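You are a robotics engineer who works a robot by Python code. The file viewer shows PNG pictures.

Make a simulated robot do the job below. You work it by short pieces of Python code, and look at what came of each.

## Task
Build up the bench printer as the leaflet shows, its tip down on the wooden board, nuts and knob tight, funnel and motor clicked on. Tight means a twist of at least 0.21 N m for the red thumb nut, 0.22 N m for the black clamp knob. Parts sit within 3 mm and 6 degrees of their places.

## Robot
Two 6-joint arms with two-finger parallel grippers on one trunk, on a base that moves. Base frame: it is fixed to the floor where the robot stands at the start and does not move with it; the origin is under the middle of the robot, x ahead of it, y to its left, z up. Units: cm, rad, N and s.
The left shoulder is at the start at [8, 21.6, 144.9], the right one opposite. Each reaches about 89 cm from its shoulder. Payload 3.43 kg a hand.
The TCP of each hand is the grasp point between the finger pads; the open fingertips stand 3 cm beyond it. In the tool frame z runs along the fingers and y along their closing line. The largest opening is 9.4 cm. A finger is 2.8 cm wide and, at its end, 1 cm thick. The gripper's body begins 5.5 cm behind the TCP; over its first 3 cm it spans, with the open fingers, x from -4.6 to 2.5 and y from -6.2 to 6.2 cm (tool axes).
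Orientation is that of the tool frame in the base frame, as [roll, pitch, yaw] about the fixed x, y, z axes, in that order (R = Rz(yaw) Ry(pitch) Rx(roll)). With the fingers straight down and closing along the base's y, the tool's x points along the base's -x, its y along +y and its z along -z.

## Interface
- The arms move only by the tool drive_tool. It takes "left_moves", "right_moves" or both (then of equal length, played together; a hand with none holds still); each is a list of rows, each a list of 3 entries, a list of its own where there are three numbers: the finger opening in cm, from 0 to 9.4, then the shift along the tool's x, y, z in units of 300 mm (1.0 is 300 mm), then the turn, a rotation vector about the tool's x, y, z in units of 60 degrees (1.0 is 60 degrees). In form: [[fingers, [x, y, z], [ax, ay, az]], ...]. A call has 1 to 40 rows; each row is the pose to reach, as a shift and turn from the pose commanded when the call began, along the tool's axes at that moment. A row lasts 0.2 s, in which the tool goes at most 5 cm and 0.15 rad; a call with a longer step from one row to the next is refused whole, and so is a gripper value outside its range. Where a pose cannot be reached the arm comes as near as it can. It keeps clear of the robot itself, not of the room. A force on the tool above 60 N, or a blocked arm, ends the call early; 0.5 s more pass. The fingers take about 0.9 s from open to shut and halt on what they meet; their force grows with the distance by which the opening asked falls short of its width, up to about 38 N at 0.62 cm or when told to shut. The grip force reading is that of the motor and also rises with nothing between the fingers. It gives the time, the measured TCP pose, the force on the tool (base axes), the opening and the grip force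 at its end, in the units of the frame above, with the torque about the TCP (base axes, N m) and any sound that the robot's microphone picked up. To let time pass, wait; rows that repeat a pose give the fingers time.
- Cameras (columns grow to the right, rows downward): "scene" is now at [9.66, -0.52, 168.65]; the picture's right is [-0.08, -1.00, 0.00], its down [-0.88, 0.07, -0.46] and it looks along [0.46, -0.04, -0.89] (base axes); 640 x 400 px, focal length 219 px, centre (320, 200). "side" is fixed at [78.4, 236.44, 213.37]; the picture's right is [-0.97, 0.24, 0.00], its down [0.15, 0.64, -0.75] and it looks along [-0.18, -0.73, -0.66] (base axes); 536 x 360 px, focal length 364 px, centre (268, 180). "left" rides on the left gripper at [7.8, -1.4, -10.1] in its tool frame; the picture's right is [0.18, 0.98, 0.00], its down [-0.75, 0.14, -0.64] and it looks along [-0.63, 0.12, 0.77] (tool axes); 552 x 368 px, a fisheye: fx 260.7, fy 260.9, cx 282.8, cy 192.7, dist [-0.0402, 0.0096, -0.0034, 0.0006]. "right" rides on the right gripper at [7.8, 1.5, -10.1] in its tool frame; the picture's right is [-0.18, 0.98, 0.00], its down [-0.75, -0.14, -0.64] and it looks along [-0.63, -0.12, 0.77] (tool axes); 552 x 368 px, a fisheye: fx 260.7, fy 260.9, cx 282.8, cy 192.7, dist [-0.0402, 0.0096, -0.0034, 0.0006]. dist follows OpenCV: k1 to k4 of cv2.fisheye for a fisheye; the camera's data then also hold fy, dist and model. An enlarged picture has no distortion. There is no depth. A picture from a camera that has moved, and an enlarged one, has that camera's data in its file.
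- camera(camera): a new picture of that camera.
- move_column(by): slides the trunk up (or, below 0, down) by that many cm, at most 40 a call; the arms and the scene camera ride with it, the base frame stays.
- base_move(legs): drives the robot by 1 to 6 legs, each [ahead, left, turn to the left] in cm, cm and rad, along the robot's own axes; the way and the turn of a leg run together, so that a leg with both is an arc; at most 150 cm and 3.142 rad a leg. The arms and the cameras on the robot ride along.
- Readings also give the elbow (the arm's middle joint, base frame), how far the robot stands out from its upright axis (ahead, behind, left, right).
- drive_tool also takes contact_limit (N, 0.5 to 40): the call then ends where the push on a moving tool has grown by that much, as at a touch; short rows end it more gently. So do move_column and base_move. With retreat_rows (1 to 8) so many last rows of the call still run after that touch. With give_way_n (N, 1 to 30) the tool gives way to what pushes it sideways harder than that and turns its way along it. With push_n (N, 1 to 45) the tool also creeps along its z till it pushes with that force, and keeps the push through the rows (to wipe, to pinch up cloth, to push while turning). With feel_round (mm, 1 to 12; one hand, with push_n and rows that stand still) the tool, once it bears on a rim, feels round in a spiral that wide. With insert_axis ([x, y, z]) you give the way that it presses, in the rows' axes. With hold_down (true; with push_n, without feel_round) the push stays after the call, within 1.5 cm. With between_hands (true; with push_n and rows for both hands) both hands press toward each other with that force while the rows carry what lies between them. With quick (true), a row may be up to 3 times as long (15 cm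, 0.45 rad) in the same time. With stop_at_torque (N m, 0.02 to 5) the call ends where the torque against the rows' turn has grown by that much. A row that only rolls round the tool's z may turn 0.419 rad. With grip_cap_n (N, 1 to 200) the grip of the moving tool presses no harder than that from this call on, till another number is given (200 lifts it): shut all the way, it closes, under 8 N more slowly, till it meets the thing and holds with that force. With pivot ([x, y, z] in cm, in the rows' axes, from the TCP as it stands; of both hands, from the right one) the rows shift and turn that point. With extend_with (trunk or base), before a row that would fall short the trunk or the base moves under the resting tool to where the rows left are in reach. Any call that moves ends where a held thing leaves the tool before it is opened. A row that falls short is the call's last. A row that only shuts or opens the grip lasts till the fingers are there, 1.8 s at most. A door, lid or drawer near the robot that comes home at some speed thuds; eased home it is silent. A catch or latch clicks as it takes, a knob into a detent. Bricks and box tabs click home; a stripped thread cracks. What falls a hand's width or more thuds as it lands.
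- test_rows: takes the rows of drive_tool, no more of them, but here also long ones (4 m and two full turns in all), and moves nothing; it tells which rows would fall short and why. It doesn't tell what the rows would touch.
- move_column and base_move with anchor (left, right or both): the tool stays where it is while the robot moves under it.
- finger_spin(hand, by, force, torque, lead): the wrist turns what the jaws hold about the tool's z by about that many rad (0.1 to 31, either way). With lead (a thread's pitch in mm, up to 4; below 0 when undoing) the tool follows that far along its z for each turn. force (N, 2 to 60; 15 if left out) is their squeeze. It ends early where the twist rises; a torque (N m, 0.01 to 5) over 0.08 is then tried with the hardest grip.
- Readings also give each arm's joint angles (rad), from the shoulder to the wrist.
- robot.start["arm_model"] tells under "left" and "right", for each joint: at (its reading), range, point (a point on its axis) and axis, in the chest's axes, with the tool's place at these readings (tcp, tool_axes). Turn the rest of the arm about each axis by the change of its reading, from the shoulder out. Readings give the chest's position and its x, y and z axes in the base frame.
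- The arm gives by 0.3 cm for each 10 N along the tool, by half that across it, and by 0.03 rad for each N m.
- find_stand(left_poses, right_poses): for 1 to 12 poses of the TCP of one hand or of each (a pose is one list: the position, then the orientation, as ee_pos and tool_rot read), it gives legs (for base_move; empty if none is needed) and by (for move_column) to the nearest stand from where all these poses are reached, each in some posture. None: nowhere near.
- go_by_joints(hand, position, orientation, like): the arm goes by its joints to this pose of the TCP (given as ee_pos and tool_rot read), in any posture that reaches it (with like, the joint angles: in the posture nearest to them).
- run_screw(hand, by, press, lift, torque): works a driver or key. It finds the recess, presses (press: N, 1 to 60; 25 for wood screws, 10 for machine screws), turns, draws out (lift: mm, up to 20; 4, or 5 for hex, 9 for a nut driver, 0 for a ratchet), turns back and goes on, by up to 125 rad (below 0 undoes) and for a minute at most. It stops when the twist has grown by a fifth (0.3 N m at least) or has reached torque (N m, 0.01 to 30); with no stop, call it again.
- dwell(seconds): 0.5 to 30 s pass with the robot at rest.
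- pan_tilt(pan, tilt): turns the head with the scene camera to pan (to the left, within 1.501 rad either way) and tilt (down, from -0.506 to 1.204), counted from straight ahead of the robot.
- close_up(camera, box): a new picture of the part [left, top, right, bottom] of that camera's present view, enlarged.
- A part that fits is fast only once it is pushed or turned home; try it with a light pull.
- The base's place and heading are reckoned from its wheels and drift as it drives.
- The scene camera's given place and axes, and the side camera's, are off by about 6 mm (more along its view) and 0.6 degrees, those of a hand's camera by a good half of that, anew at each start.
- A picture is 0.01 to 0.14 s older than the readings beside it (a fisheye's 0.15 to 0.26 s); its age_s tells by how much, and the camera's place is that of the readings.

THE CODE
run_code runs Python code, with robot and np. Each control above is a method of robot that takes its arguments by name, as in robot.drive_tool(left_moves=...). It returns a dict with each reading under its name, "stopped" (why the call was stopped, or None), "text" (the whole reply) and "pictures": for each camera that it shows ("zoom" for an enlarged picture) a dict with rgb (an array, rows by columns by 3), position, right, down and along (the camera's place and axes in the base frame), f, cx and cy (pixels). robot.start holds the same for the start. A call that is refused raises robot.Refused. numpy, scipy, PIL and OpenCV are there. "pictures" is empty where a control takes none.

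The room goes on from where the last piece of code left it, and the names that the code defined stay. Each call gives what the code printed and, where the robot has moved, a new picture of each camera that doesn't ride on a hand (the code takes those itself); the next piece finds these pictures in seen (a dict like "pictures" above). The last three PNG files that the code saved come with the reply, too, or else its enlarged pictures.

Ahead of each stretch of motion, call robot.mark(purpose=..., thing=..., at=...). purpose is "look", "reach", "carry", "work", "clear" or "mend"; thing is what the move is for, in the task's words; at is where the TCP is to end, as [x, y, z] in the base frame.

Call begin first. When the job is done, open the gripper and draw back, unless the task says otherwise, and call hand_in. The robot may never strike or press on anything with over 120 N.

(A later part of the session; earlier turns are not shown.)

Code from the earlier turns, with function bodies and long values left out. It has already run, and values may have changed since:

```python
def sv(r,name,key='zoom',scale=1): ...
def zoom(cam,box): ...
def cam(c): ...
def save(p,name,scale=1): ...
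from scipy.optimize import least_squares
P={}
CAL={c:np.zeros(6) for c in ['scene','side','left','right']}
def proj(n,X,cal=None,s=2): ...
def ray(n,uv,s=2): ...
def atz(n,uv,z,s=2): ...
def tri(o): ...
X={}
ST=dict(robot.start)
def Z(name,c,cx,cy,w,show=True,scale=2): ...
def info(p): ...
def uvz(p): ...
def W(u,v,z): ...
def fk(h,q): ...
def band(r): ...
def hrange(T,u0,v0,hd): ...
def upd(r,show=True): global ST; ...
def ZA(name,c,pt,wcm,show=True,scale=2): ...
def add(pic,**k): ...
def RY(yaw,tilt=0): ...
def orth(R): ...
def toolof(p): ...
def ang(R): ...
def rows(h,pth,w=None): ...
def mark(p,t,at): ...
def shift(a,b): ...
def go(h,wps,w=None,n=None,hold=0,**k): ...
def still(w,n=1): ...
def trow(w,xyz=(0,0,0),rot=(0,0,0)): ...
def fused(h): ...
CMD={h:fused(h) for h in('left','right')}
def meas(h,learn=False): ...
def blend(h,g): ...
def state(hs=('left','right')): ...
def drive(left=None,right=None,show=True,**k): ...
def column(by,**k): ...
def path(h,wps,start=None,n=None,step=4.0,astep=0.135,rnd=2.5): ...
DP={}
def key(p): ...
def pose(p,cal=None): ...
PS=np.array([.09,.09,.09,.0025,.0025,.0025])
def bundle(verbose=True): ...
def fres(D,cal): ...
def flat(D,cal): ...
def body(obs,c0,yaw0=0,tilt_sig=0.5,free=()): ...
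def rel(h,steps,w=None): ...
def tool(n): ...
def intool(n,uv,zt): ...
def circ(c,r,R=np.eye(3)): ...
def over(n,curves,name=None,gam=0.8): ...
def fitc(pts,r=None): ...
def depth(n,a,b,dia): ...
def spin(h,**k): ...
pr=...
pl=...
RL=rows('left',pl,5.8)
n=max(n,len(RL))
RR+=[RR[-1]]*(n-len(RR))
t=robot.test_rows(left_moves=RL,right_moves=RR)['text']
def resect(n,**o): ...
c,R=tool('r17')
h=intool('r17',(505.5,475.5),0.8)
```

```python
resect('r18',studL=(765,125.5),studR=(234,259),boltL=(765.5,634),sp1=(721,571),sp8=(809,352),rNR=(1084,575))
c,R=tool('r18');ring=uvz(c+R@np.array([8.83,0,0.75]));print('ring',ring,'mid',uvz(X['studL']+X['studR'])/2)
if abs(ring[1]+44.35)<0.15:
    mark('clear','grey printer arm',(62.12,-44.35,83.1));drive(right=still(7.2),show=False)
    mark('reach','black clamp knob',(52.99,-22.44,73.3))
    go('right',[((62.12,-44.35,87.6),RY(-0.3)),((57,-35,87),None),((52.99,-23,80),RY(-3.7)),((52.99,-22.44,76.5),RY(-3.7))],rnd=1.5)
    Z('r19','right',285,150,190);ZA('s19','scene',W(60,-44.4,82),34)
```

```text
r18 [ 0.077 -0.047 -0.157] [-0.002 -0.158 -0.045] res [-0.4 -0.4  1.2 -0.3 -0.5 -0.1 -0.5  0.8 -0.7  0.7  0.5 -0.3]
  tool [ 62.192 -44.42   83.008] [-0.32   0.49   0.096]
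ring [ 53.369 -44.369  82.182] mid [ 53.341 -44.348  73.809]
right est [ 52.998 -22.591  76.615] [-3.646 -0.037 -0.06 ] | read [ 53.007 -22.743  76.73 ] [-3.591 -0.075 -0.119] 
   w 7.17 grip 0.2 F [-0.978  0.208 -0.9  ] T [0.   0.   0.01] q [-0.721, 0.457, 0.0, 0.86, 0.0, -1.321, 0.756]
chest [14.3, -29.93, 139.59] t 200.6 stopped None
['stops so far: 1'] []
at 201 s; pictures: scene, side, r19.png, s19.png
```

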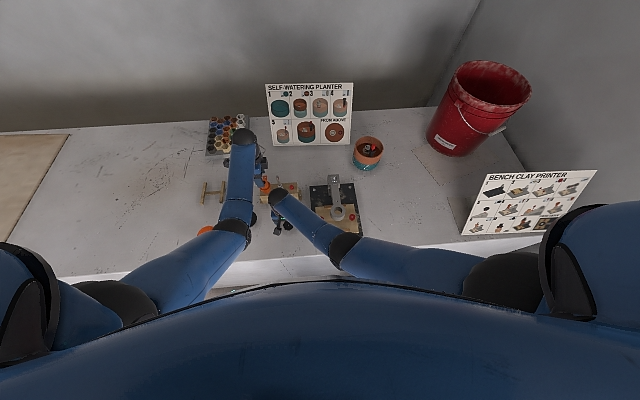

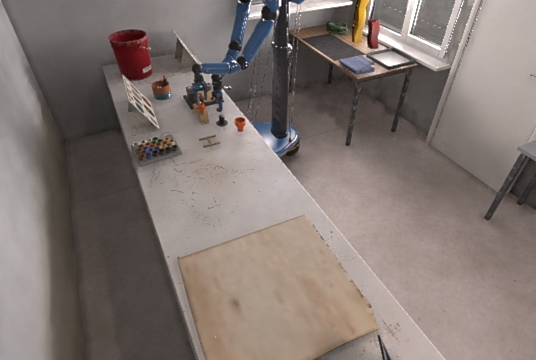

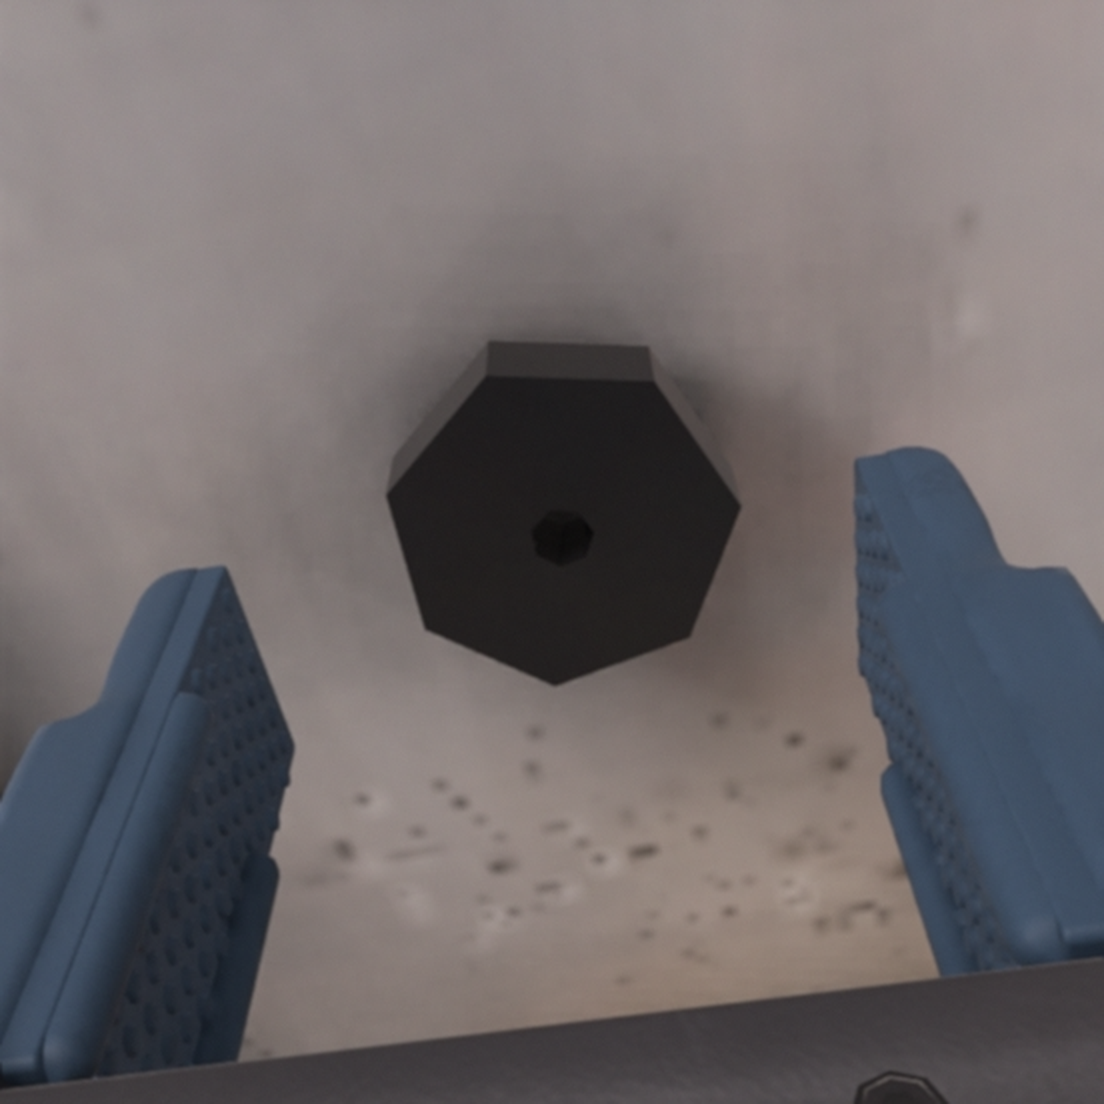

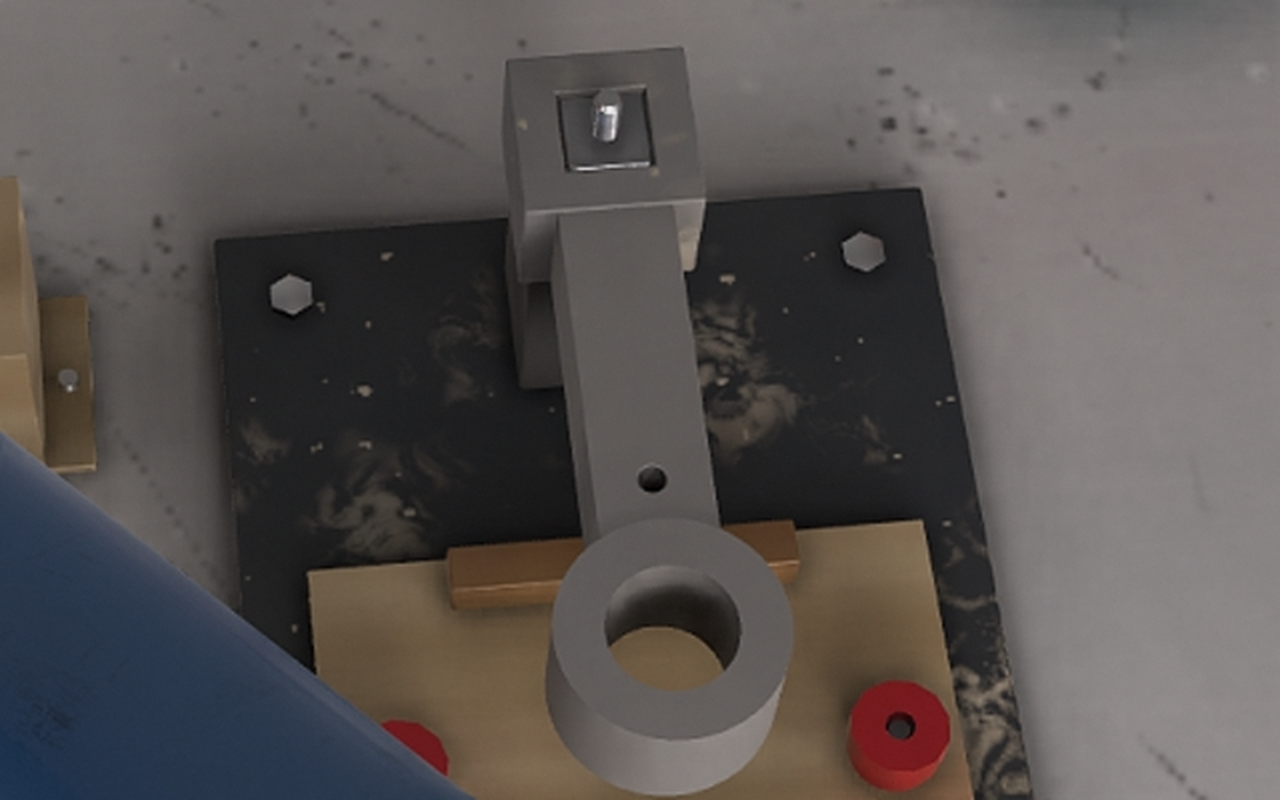

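```python
print(uvz(atz('s19',(672.5,627.5),82.35)),uvz(atz('s19',(652,478.5),82.3)),uvz(atz('s19',(608,99),83.9)))
vs=[(387,495),(486,376),(654,381),(741,507),(691,636),(555,686),(425,629)]
q=np.array([intool('r19',uv,76.58-71.62) for uv in vs]);c=q.mean(0);print(c,np.linalg.norm(q-c,axis=1),np.degrees(np.arctan2((q-c)[:,1],(q-c)[:,0])))
a=np.degrees(np.arctan2((q-c)[3,1],(q-c)[3,0]))-90
drive(right=[trow(7.2,(c[0],c[1]+0.12-0.08,z),(0,0,a)) for z in(.8,2.0,2.9,3.2,3.25)])
Z('r20','right',285,150,190)
```

```text
[ 53.193 -44.336  82.35 ] [ 57.511 -44.37   82.3  ] [ 68.302 -44.45   83.9  ]
[-0.003  0.162  4.96 ] [2.367 2.373 2.374 2.366 2.38  2.376 2.378] [ -64.801  -13.514   37.756   89.721  140.358 -167.661 -116.179]
right est [ 52.983 -22.42   73.327] [-3.407 -0.038 -0.075] | read [ 52.897 -22.501  73.215] [-3.53  -0.039 -0.123] 
   w 7.17 grip 0.1 F [-0.454 -0.21   0.   ] T [-0.045 -0.021 -0.01 ] q [-0.724, 0.553, 0.0, 0.574, 0.0, -1.129, 0.759]
chest [14.27, -29.99, 139.51] t 201.9 stopped None
['stops so far: 1'] []
at 202 s; pictures: scene, side, r20.png
```

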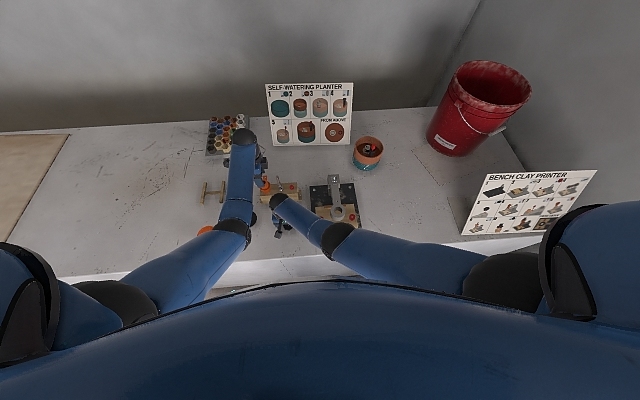

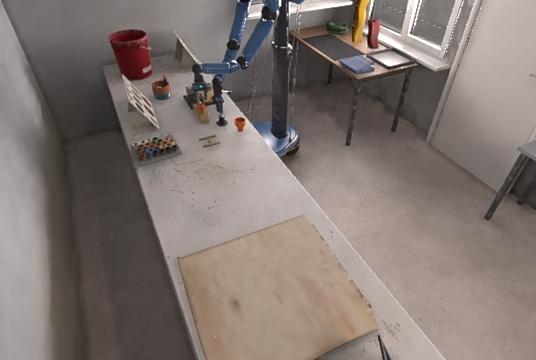

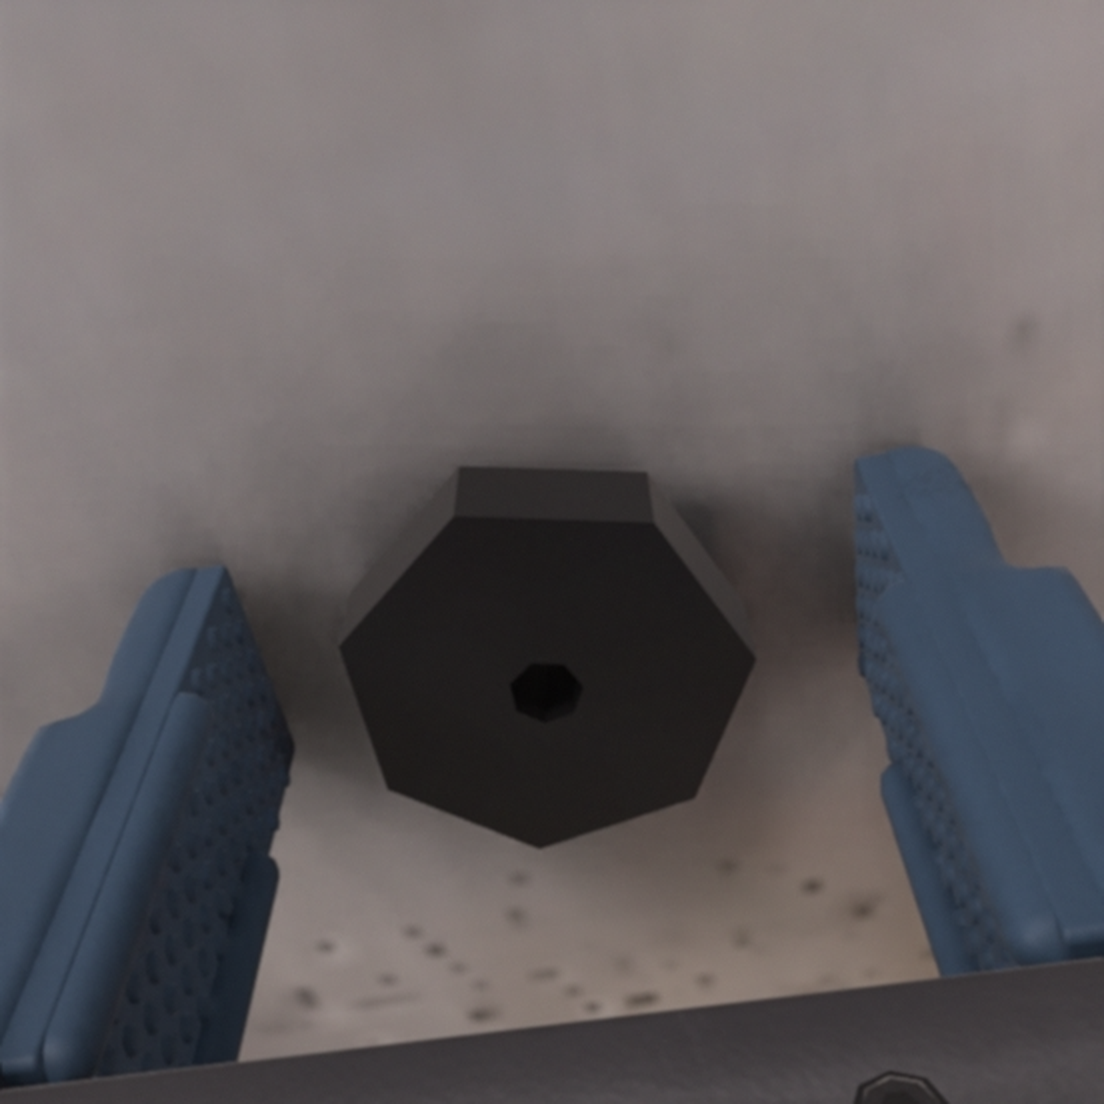

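```python
drive(right=still(0))
Z('r21','right',285,150,190,show=False)
resect('l18',rNL=(403,217),rFL=(747,288),rNR=(327,941),rFR=(556,972),tab=(803,560))
c,R=tool('l18');zt=uvz(c)[2]-83.86
bc=fitc([intool('l18',q,zt) for q in[(473,580),(545,516),(617,575),(545,647)]]);bo=fitc([intool('l18',q,zt) for q in[(427,578),(545,466),(663,575),(545,686)]]);tb=intool('l18',(803,560),zt+2.6);print(zt,bc,bo,tb)
print('collar',fitc([intool('l18',q,zt+2.6) for q in[(390,490),(545,349),(699,485),(425,596)]]),[intool('l18',q,zt+2.6) for q in[(879,514),(838,621),(703,483),(667,594)]])
if 4.2<ST['right_gripper_width']<4.7:
    pr=path('right',[((53.2,-23,77),RY(-3.4)),((58,-32,87.5),None),((66,-42,89.3),None),((68.32,-44.31,89),RY(-3.4)),((68.32,-44.31,88.4),RY(-3.4))],rnd=1.5)
    RR=rows('right',pr)
    RL=still(5.8,5)+[trow(5.8,(bc[0],bc[1],z*(zt-0.7))) for z in(.12,.38,.66,.87,.98,1)]
    mark('carry','black clamp knob',(68.32,-44.31,86.3));drive(RL,RR)
    Z('r22','right',285,150,190);ZA('d22','side',W(68,-44.4,85),14);Z('l22','left',283,140,200)
```

```text
right est [ 52.983 -22.434  73.322] [-3.357 -0.062 -0.065] | read [ 52.983 -22.474  73.305] [-3.205 -0.133 -0.035] 
   w 4.65 grip 37.9 F [ 0.142 -1.257  2.9  ] T [-0.013  0.034  0.04 ] q [-0.724, 0.56, 0.0, 0.562, 0.0, -1.126, 0.752]
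chest [14.32, -29.99, 139.53] t 203.9 stopped None
['stops so far: 1'] ['left_mean force: [-0.09, -0.26, -0.25]', 'right_mean force: [-0.03, -0.22, 0.97]']
l18 [ 0.054  0.    -0.208] [ 0.007 -0.085 -0.117] res [ 2.1 -2.2 -1.5  1.2  1.7  1.  -1.1 -0.3 -0.5 -0. ]
  tool [ 68.472 -13.913  89.278] [-90.037   0.21    0.315]
5.418088161515584 [0.068 0.034 1.01  0.008] [0.08  0.029 1.669 0.007] [0.013 4.314 8.018]
collar [0.02  0.025 2.459 0.008] [array([0.986, 5.247, 8.018]), array([-0.932,  5.251,  8.018]), array([0.95 , 2.366, 8.018]), array([-0.989,  2.286,  8.018])]
left est [ 68.501 -13.836  84.828] [-89.954   0.096   0.128] | read [ 68.459 -13.804  84.881] [-89.952   0.108   0.21 ] 
   w 5.73 grip 0.0 F [ 0.314  0.035 -0.1  ] T [0.016 0.027 0.01 ] q [-0.026, 0.494, 0.0, 1.07, 0.002, -1.559, -1.517]
right est [ 68.413 -44.299  88.262] [-3.298 -0.058 -0.049] | read [ 68.506 -44.288  88.124] [-3.196 -0.116 -0.098] 
   w 4.65 grip 38.6 F [-0.803  0.069 -0.5  ] T [ 0.006 -0.022  0.05 ] q [-0.209, 0.559, 0.0, 1.061, -0.002, -1.623, 0.237]
chest [14.37, -29.96, 139.52] t 206.6 stopped None
['stops so far: 1'] []
at 207 s; pictures: scene, side, r22.png, d22.png, l22.png
```

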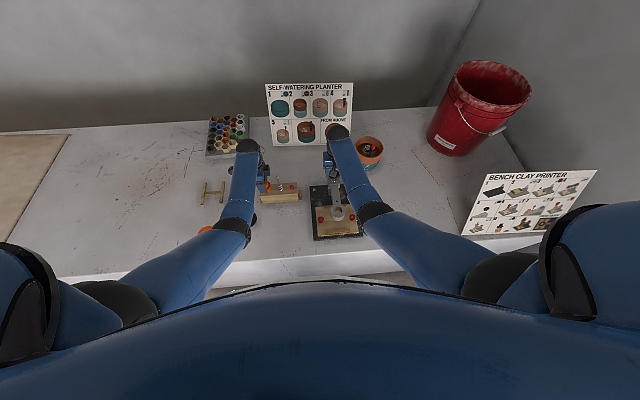

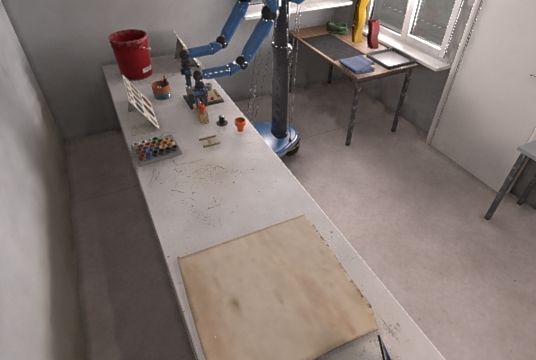

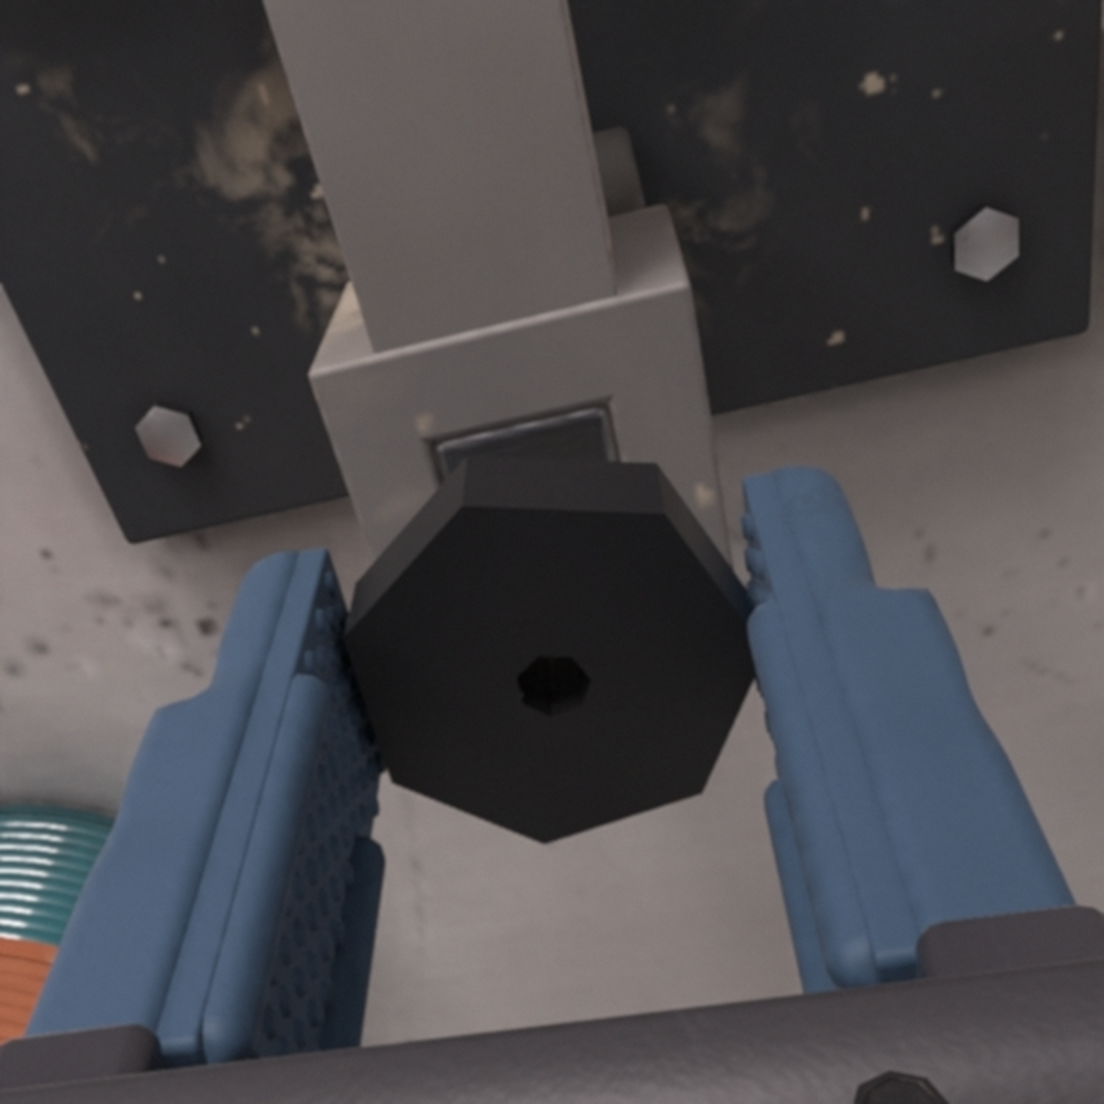

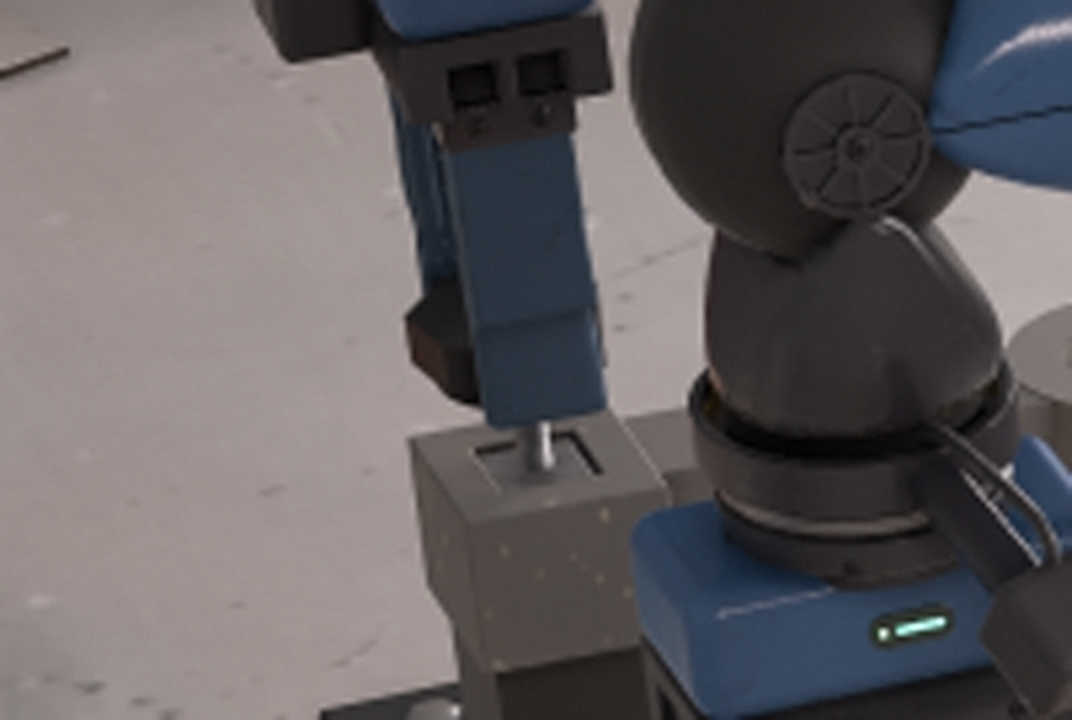

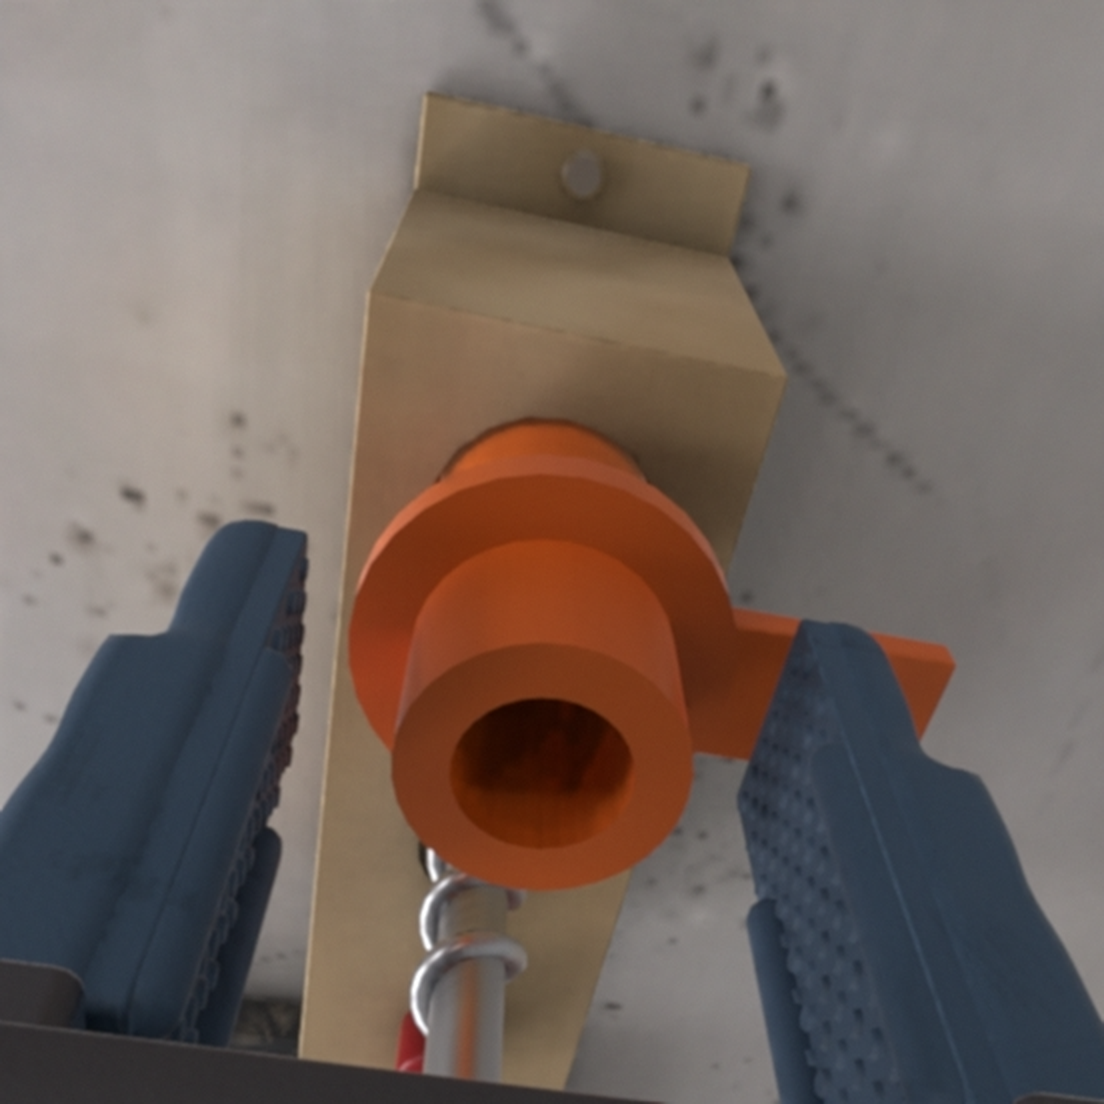

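```python
resect('r22',boltL=(987,245),boltR=(168,437),sp1=(873,83),sp11=(836,339),cNL=(605,411),cNR=(438,448))
vs=[(345,637),(461,506),(664,513),(702,793),(545,843),(392,781)]
for z in(1.5,1.6,1.7): print(z,fitc([intool('r22',uv,z) for uv in vs]))
c,R=tool('r22');print('stud in tool',(X['cstud']-c)@R,(W(68.32,-44.44,83.9)-c)@R)
for z in(0.7,0.9): print(z,fitc([intool('l22',q,z) for q in[(451,776),(545,698),(634,770),(542,847)]]),fitc([intool('l22',q,z) for q in[(391,768),(545,642),(693,765),(542,890)]]),intool('l22',(955,664),z+2.6))
```

```text
r22 [-0.2    0.119  0.136] [-0.042 -0.113 -0.198] res [ 0.2  0.2 -1.7  0.3 -0.   2.5  0.9 -1.6  2.  -0.5 -1.5 -0.3]
  tool [ 68.296 -44.251  88.3  ] [-3.333 -0.012 -0.221]
1.5 [0.015 0.021 2.368 0.004]
1.6 [-0.052  0.011  2.388  0.004]
1.7 [-0.119 -0.     2.408  0.004]
stud in tool [-0.033 -0.144  4.391] [-0.036 -0.171  4.401]
0.7 [0.099 0.012 1.001 0.003] [0.098 0.008 1.653 0.001] [0.984 5.185 3.3  ]
0.9 [-0.041  0.037  1.02   0.003] [-0.042  0.033  1.685  0.001] [0.885 5.285 3.5  ]
at 207 s; pictures: none, as the robot has not moved
```

```python
mark('carry','black clamp knob',(68.3,-44.43,86.1))
r=drive(right=[trow(0,(-.01,-.16,z)) for z in(.2,.45,.7,.9,1.05,1.2,1.35,1.55,1.75,1.95,2.1,2.2,2.3,2.4,2.5,2.6,2.7)],contact_limit=5)
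Z('r23','right',285,150,190,show=False);over('r23',[],'r23',gam=0.6);ZA('d23','side',W(68,-44.4,85),14)
```

```text
right est [ 68.353 -44.407  86.295] [-3.244 -0.174 -0.16 ] | read [ 68.353 -44.407  86.295] [-3.244 -0.174 -0.16 ] 
   w 4.65 grip 37.7 F [-2.191 -1.17  -0.3  ] T [-0.076  0.077 -0.02 ] q [-0.208, 0.564, 0.0, 0.993, -0.002, -1.562, 0.237]
chest [14.29, -30.01, 139.52] t 209.6 stopped stopped in row 12 (right hand): the force on the tool changed by as much as was asked; the commanded pose now lies on the row's line, as far along as the tool got
['stops so far: 1', "stopped in row 12 (right hand): the force on the tool changed by as much as was asked; the commanded pose now lies on the row's line, as far along as the tool got"] []
at 210 s; pictures: scene, side, r23.png, d23.png
```

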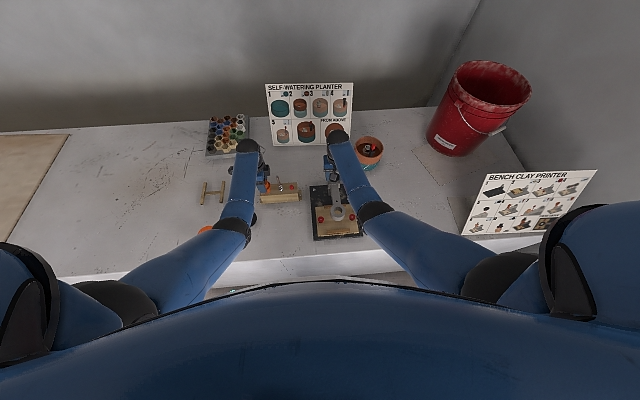

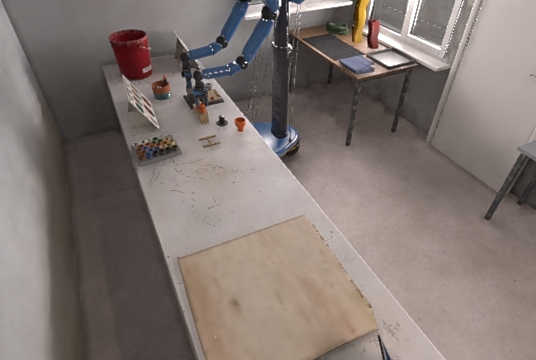

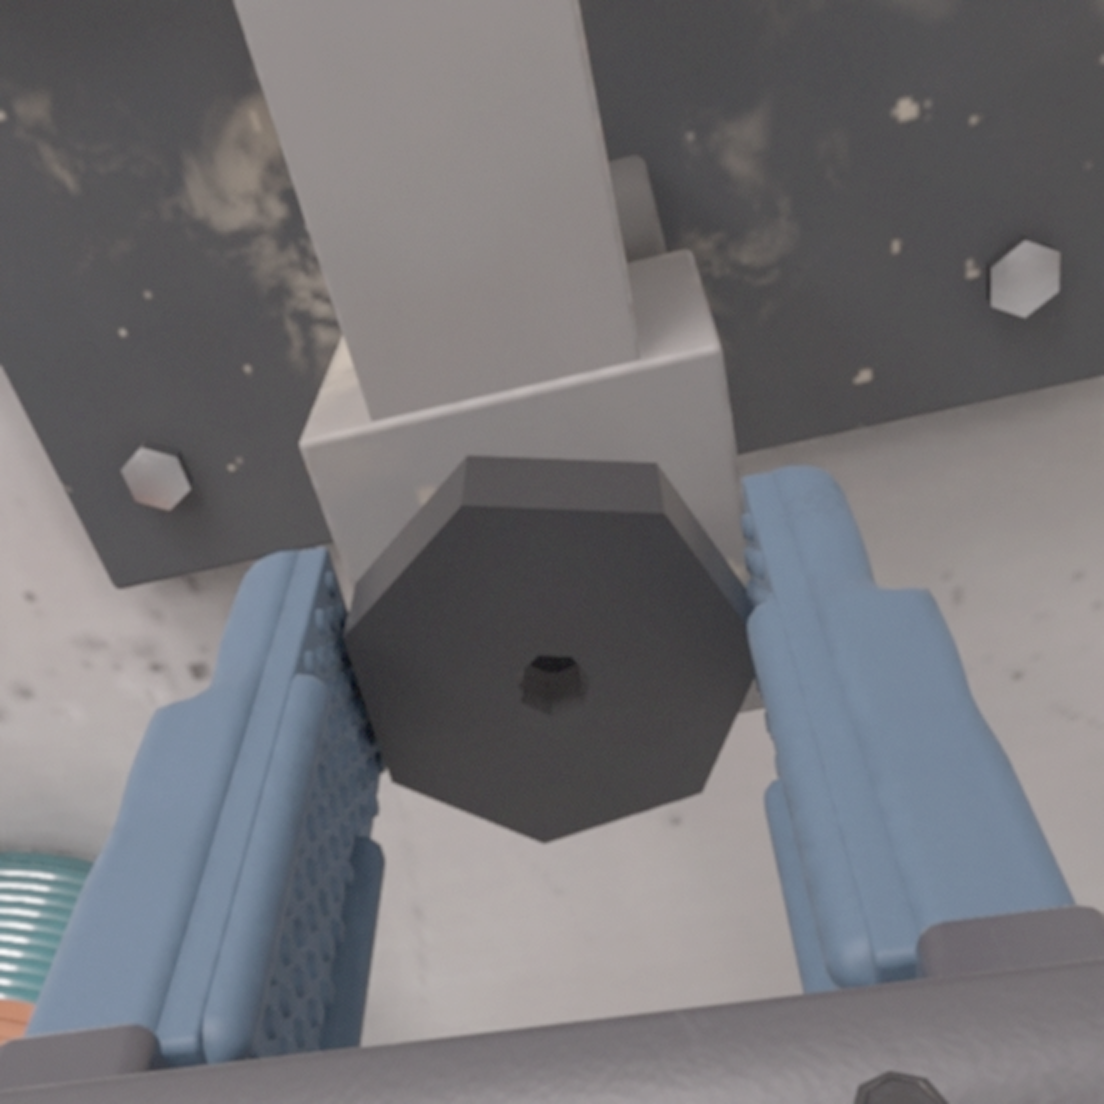

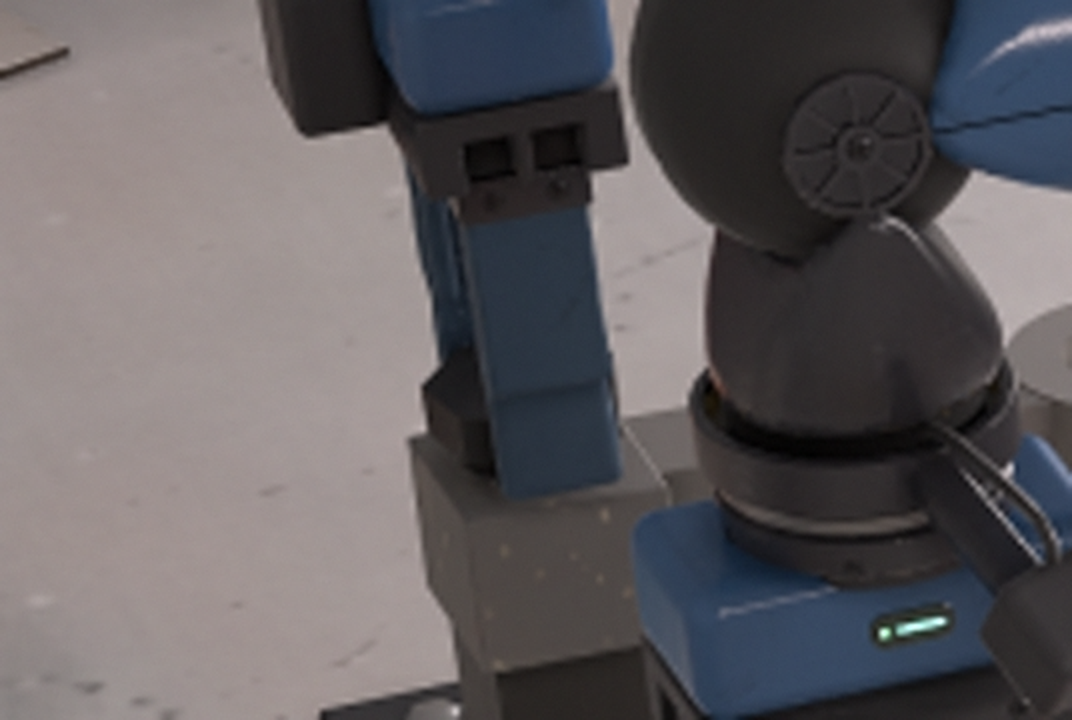

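```python
mark('reach','orange barrel with the tip',(68.48,-13.9,84.7));drive(left=still(0))
mark('work','black clamp knob',(68.32,-44.43,85.7))
r=spin('right',by=30,force=15,torque=0.31,lead=1.25)
Z('r24','right',285,150,190,show=False);over('r24',[],'r24',gam=0.6);ZA('s24','scene',W(60,-44.4,82),34);Z('l24','left',283,140,200)
```

```text
left est [ 68.498 -13.831  84.853] [-89.936   0.088   0.133] | read [ 68.486 -13.815  84.927] [-89.883   0.066   0.148] 
   w 3.31 grip 37.4 F [-0.21   0.454  2.6  ] T [0.029 0.137 0.   ] q [-0.026, 0.497, 0.0, 1.061, 0.0, -1.559, -1.517]
chest [14.28, -30.03, 139.52] t 211.4 stopped None
['stops so far: 1'] ['left_mean force: [-0.01, -0.12, 0.33]', 'right_mean force: [-3.25, -3.08, 0.95]']
right est [ 68.337 -44.39   85.732] [-133.296   -0.527    0.62 ] | read [ 68.337 -44.39   85.732] [-133.296   -0.527    0.62 ] 
   w 7.15 grip 0.1 F [ 0.127 -0.845  0.3  ] T [0.   0.   0.05] q [-0.209, 0.553, 0.0, 0.995, -0.003, -1.534, 2.508]
chest [14.33, -29.99, 139.52] t 268.9 stopped None
['stops so far: 1', 'fingers rolled: 24.26', 'strokes: 9'] ['left_mean force: [-0.16, -0.08, 3.34]', 'right_mean force: [0.11, 0.45, -1.01]']
at 269 s; pictures: scene, side, r24.png, s24.png, l24.png
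```

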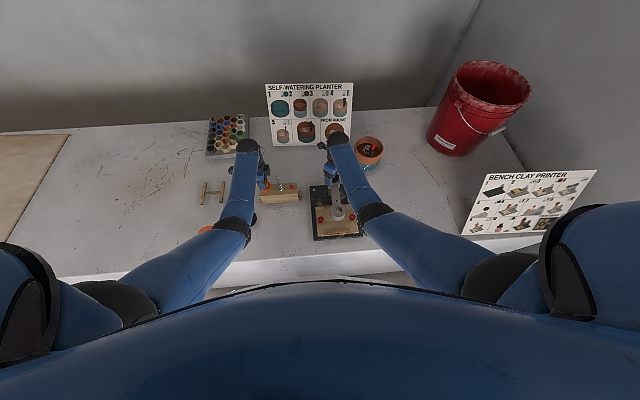

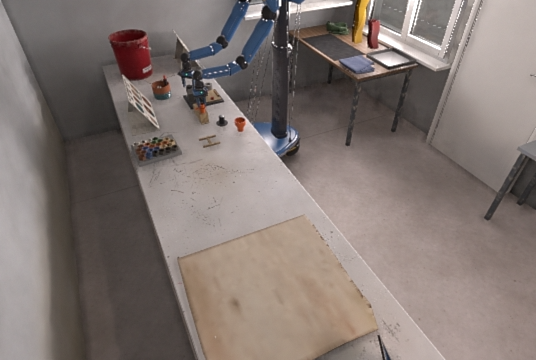

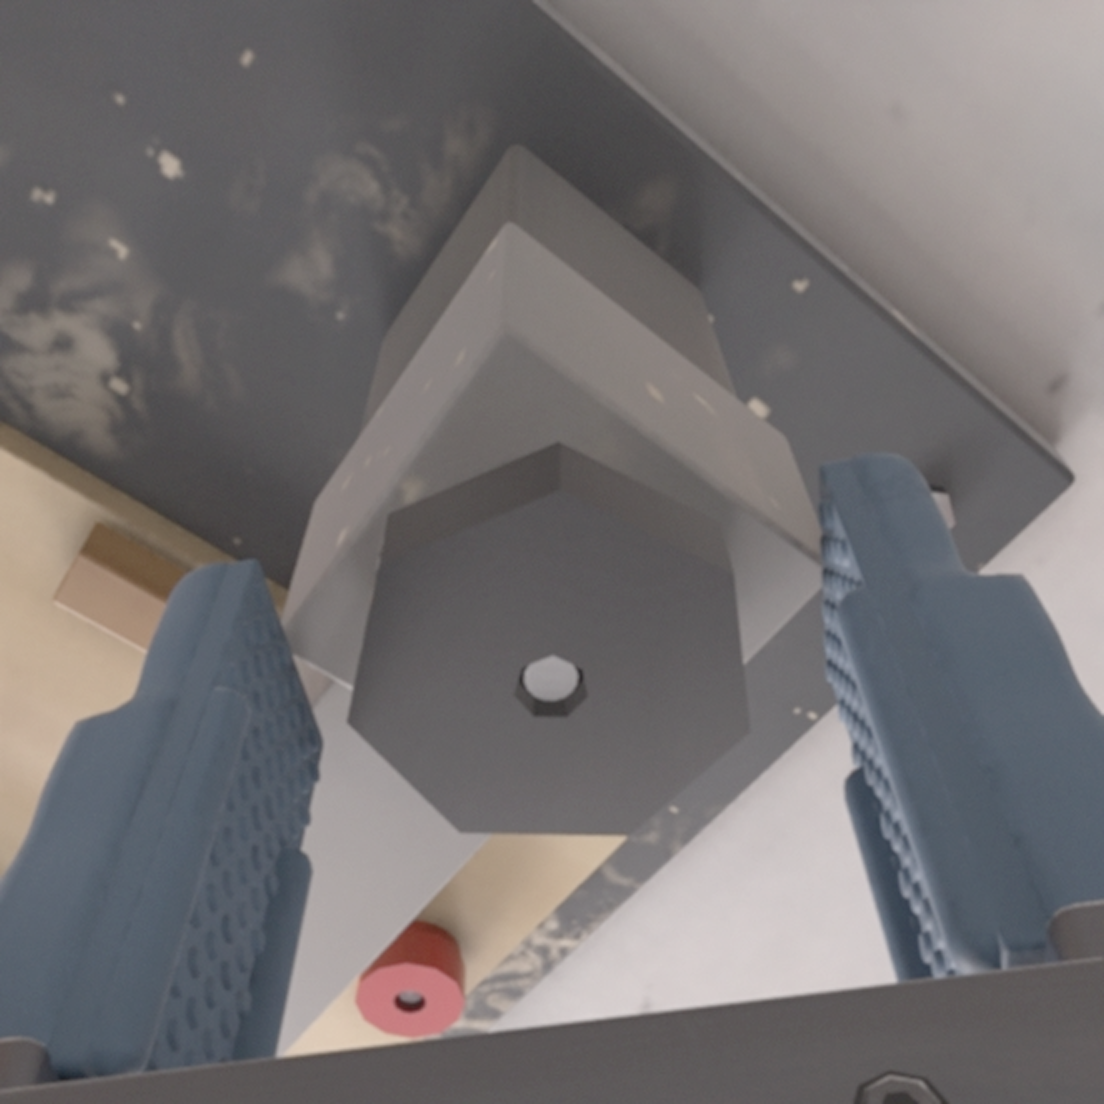

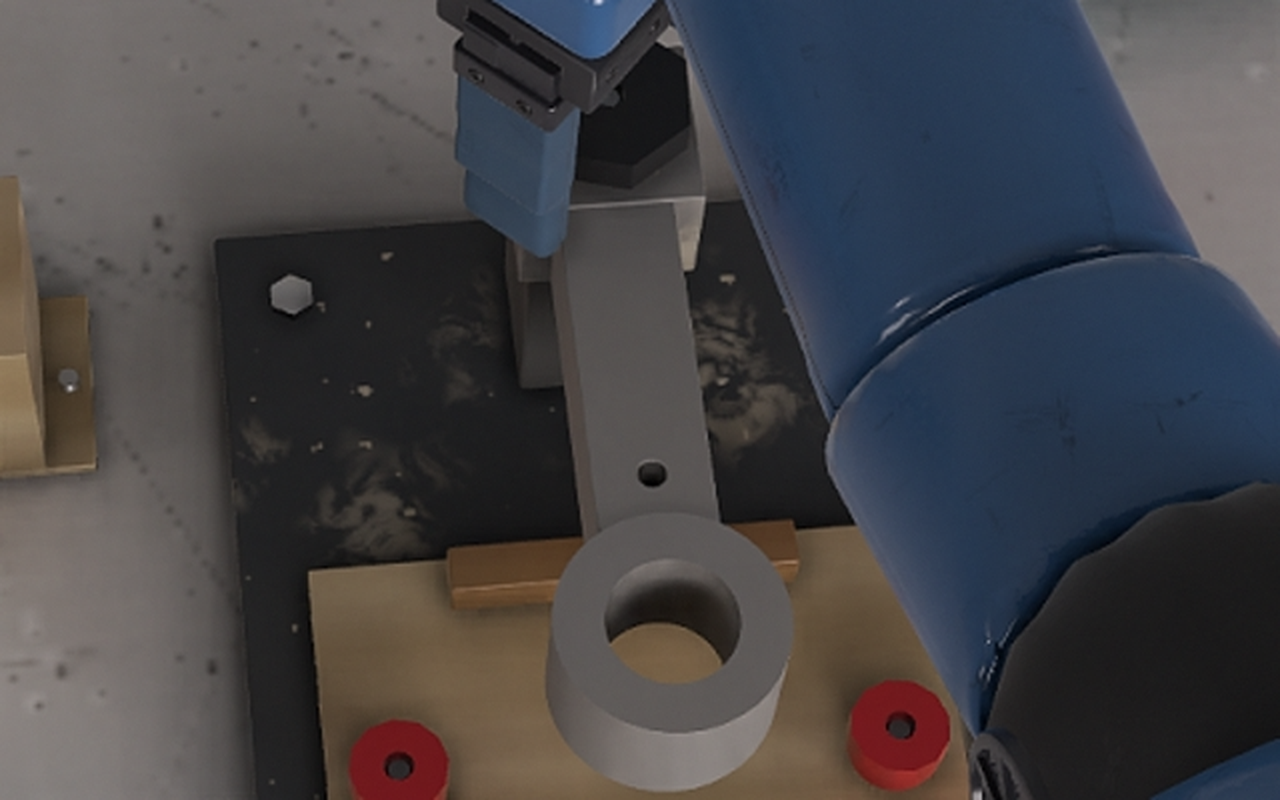

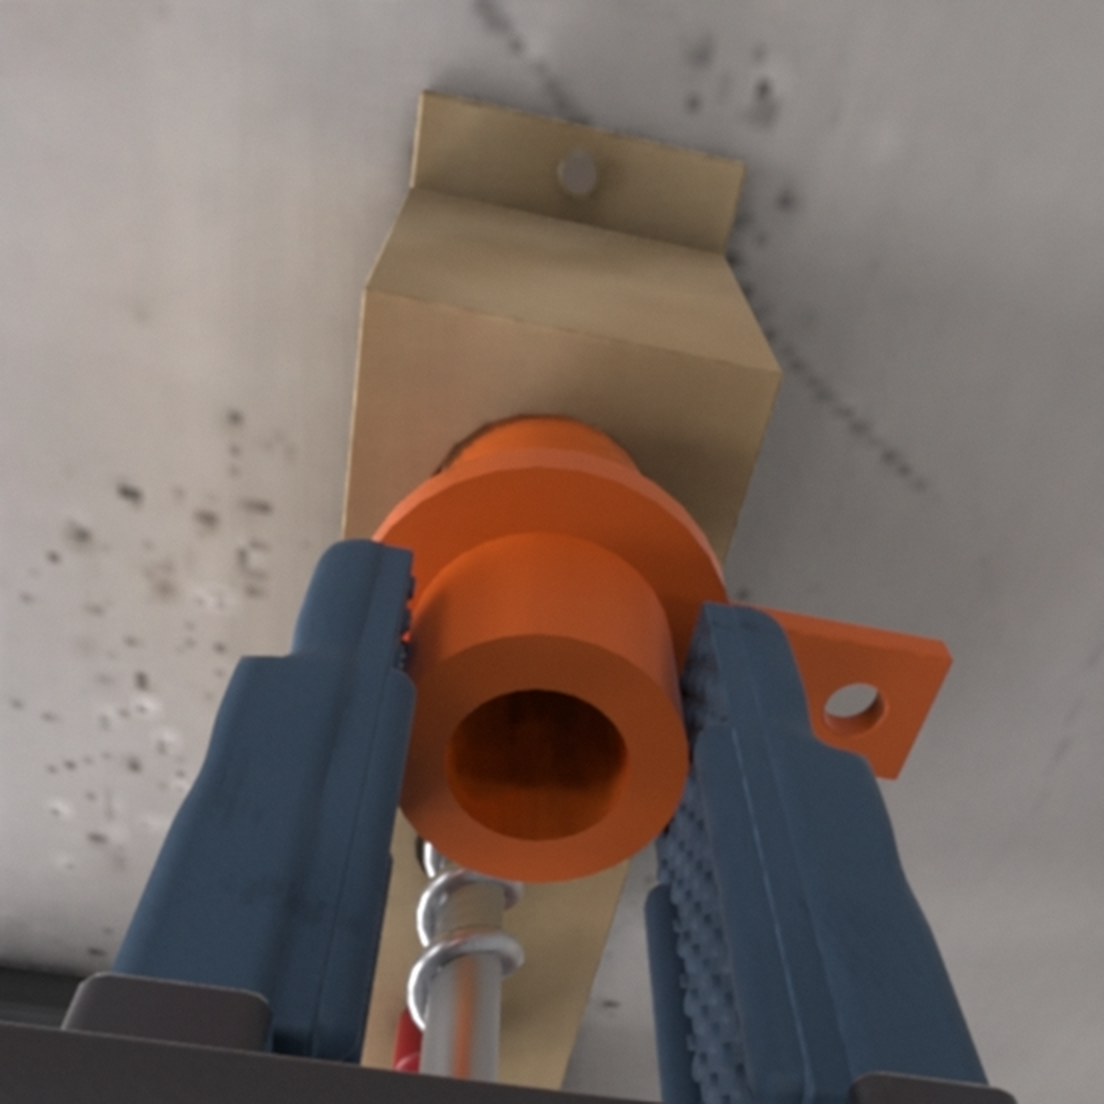

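```python
mark('work','black clamp knob',(68.32,-44.43,85.7))
r=spin('right',by=8,force=15,torque=0.31,lead=1.25)
Z('r25','right',285,150,190,show=False);over('r25',[],'r25',gam=0.6);ZA('s25','scene',W(57,-44.4,82),22);ZA('d25','side',W(68,-44.4,84),14)
```

```text
right est [ 68.289 -44.44   85.607] [-1.599  0.892 -0.28 ] | read [ 68.289 -44.44   85.607] [-1.599  0.892 -0.28 ] 
   w 7.18 grip 0.1 F [0.593 0.385 0.   ] T [-0.008  0.012 -0.03 ] q [-0.211, 0.55, 0.0, 0.993, -0.009, -1.529, 0.211]
chest [14.34, -29.98, 139.52] t 286.3 stopped the twist at the wrist rose to the torque asked for
['stops so far: 1', 'fingers rolled: 1.885', 'strokes: 3', 'stopped: the twist at the wrist rose to the torque asked for'] ['left_mean force: [-0.15, 0.09, 3.64]', 'right_mean force: [0.08, 0.43, 0.24]']
at 286 s; pictures: scene, side, r25.png, s25.png, d25.png
```

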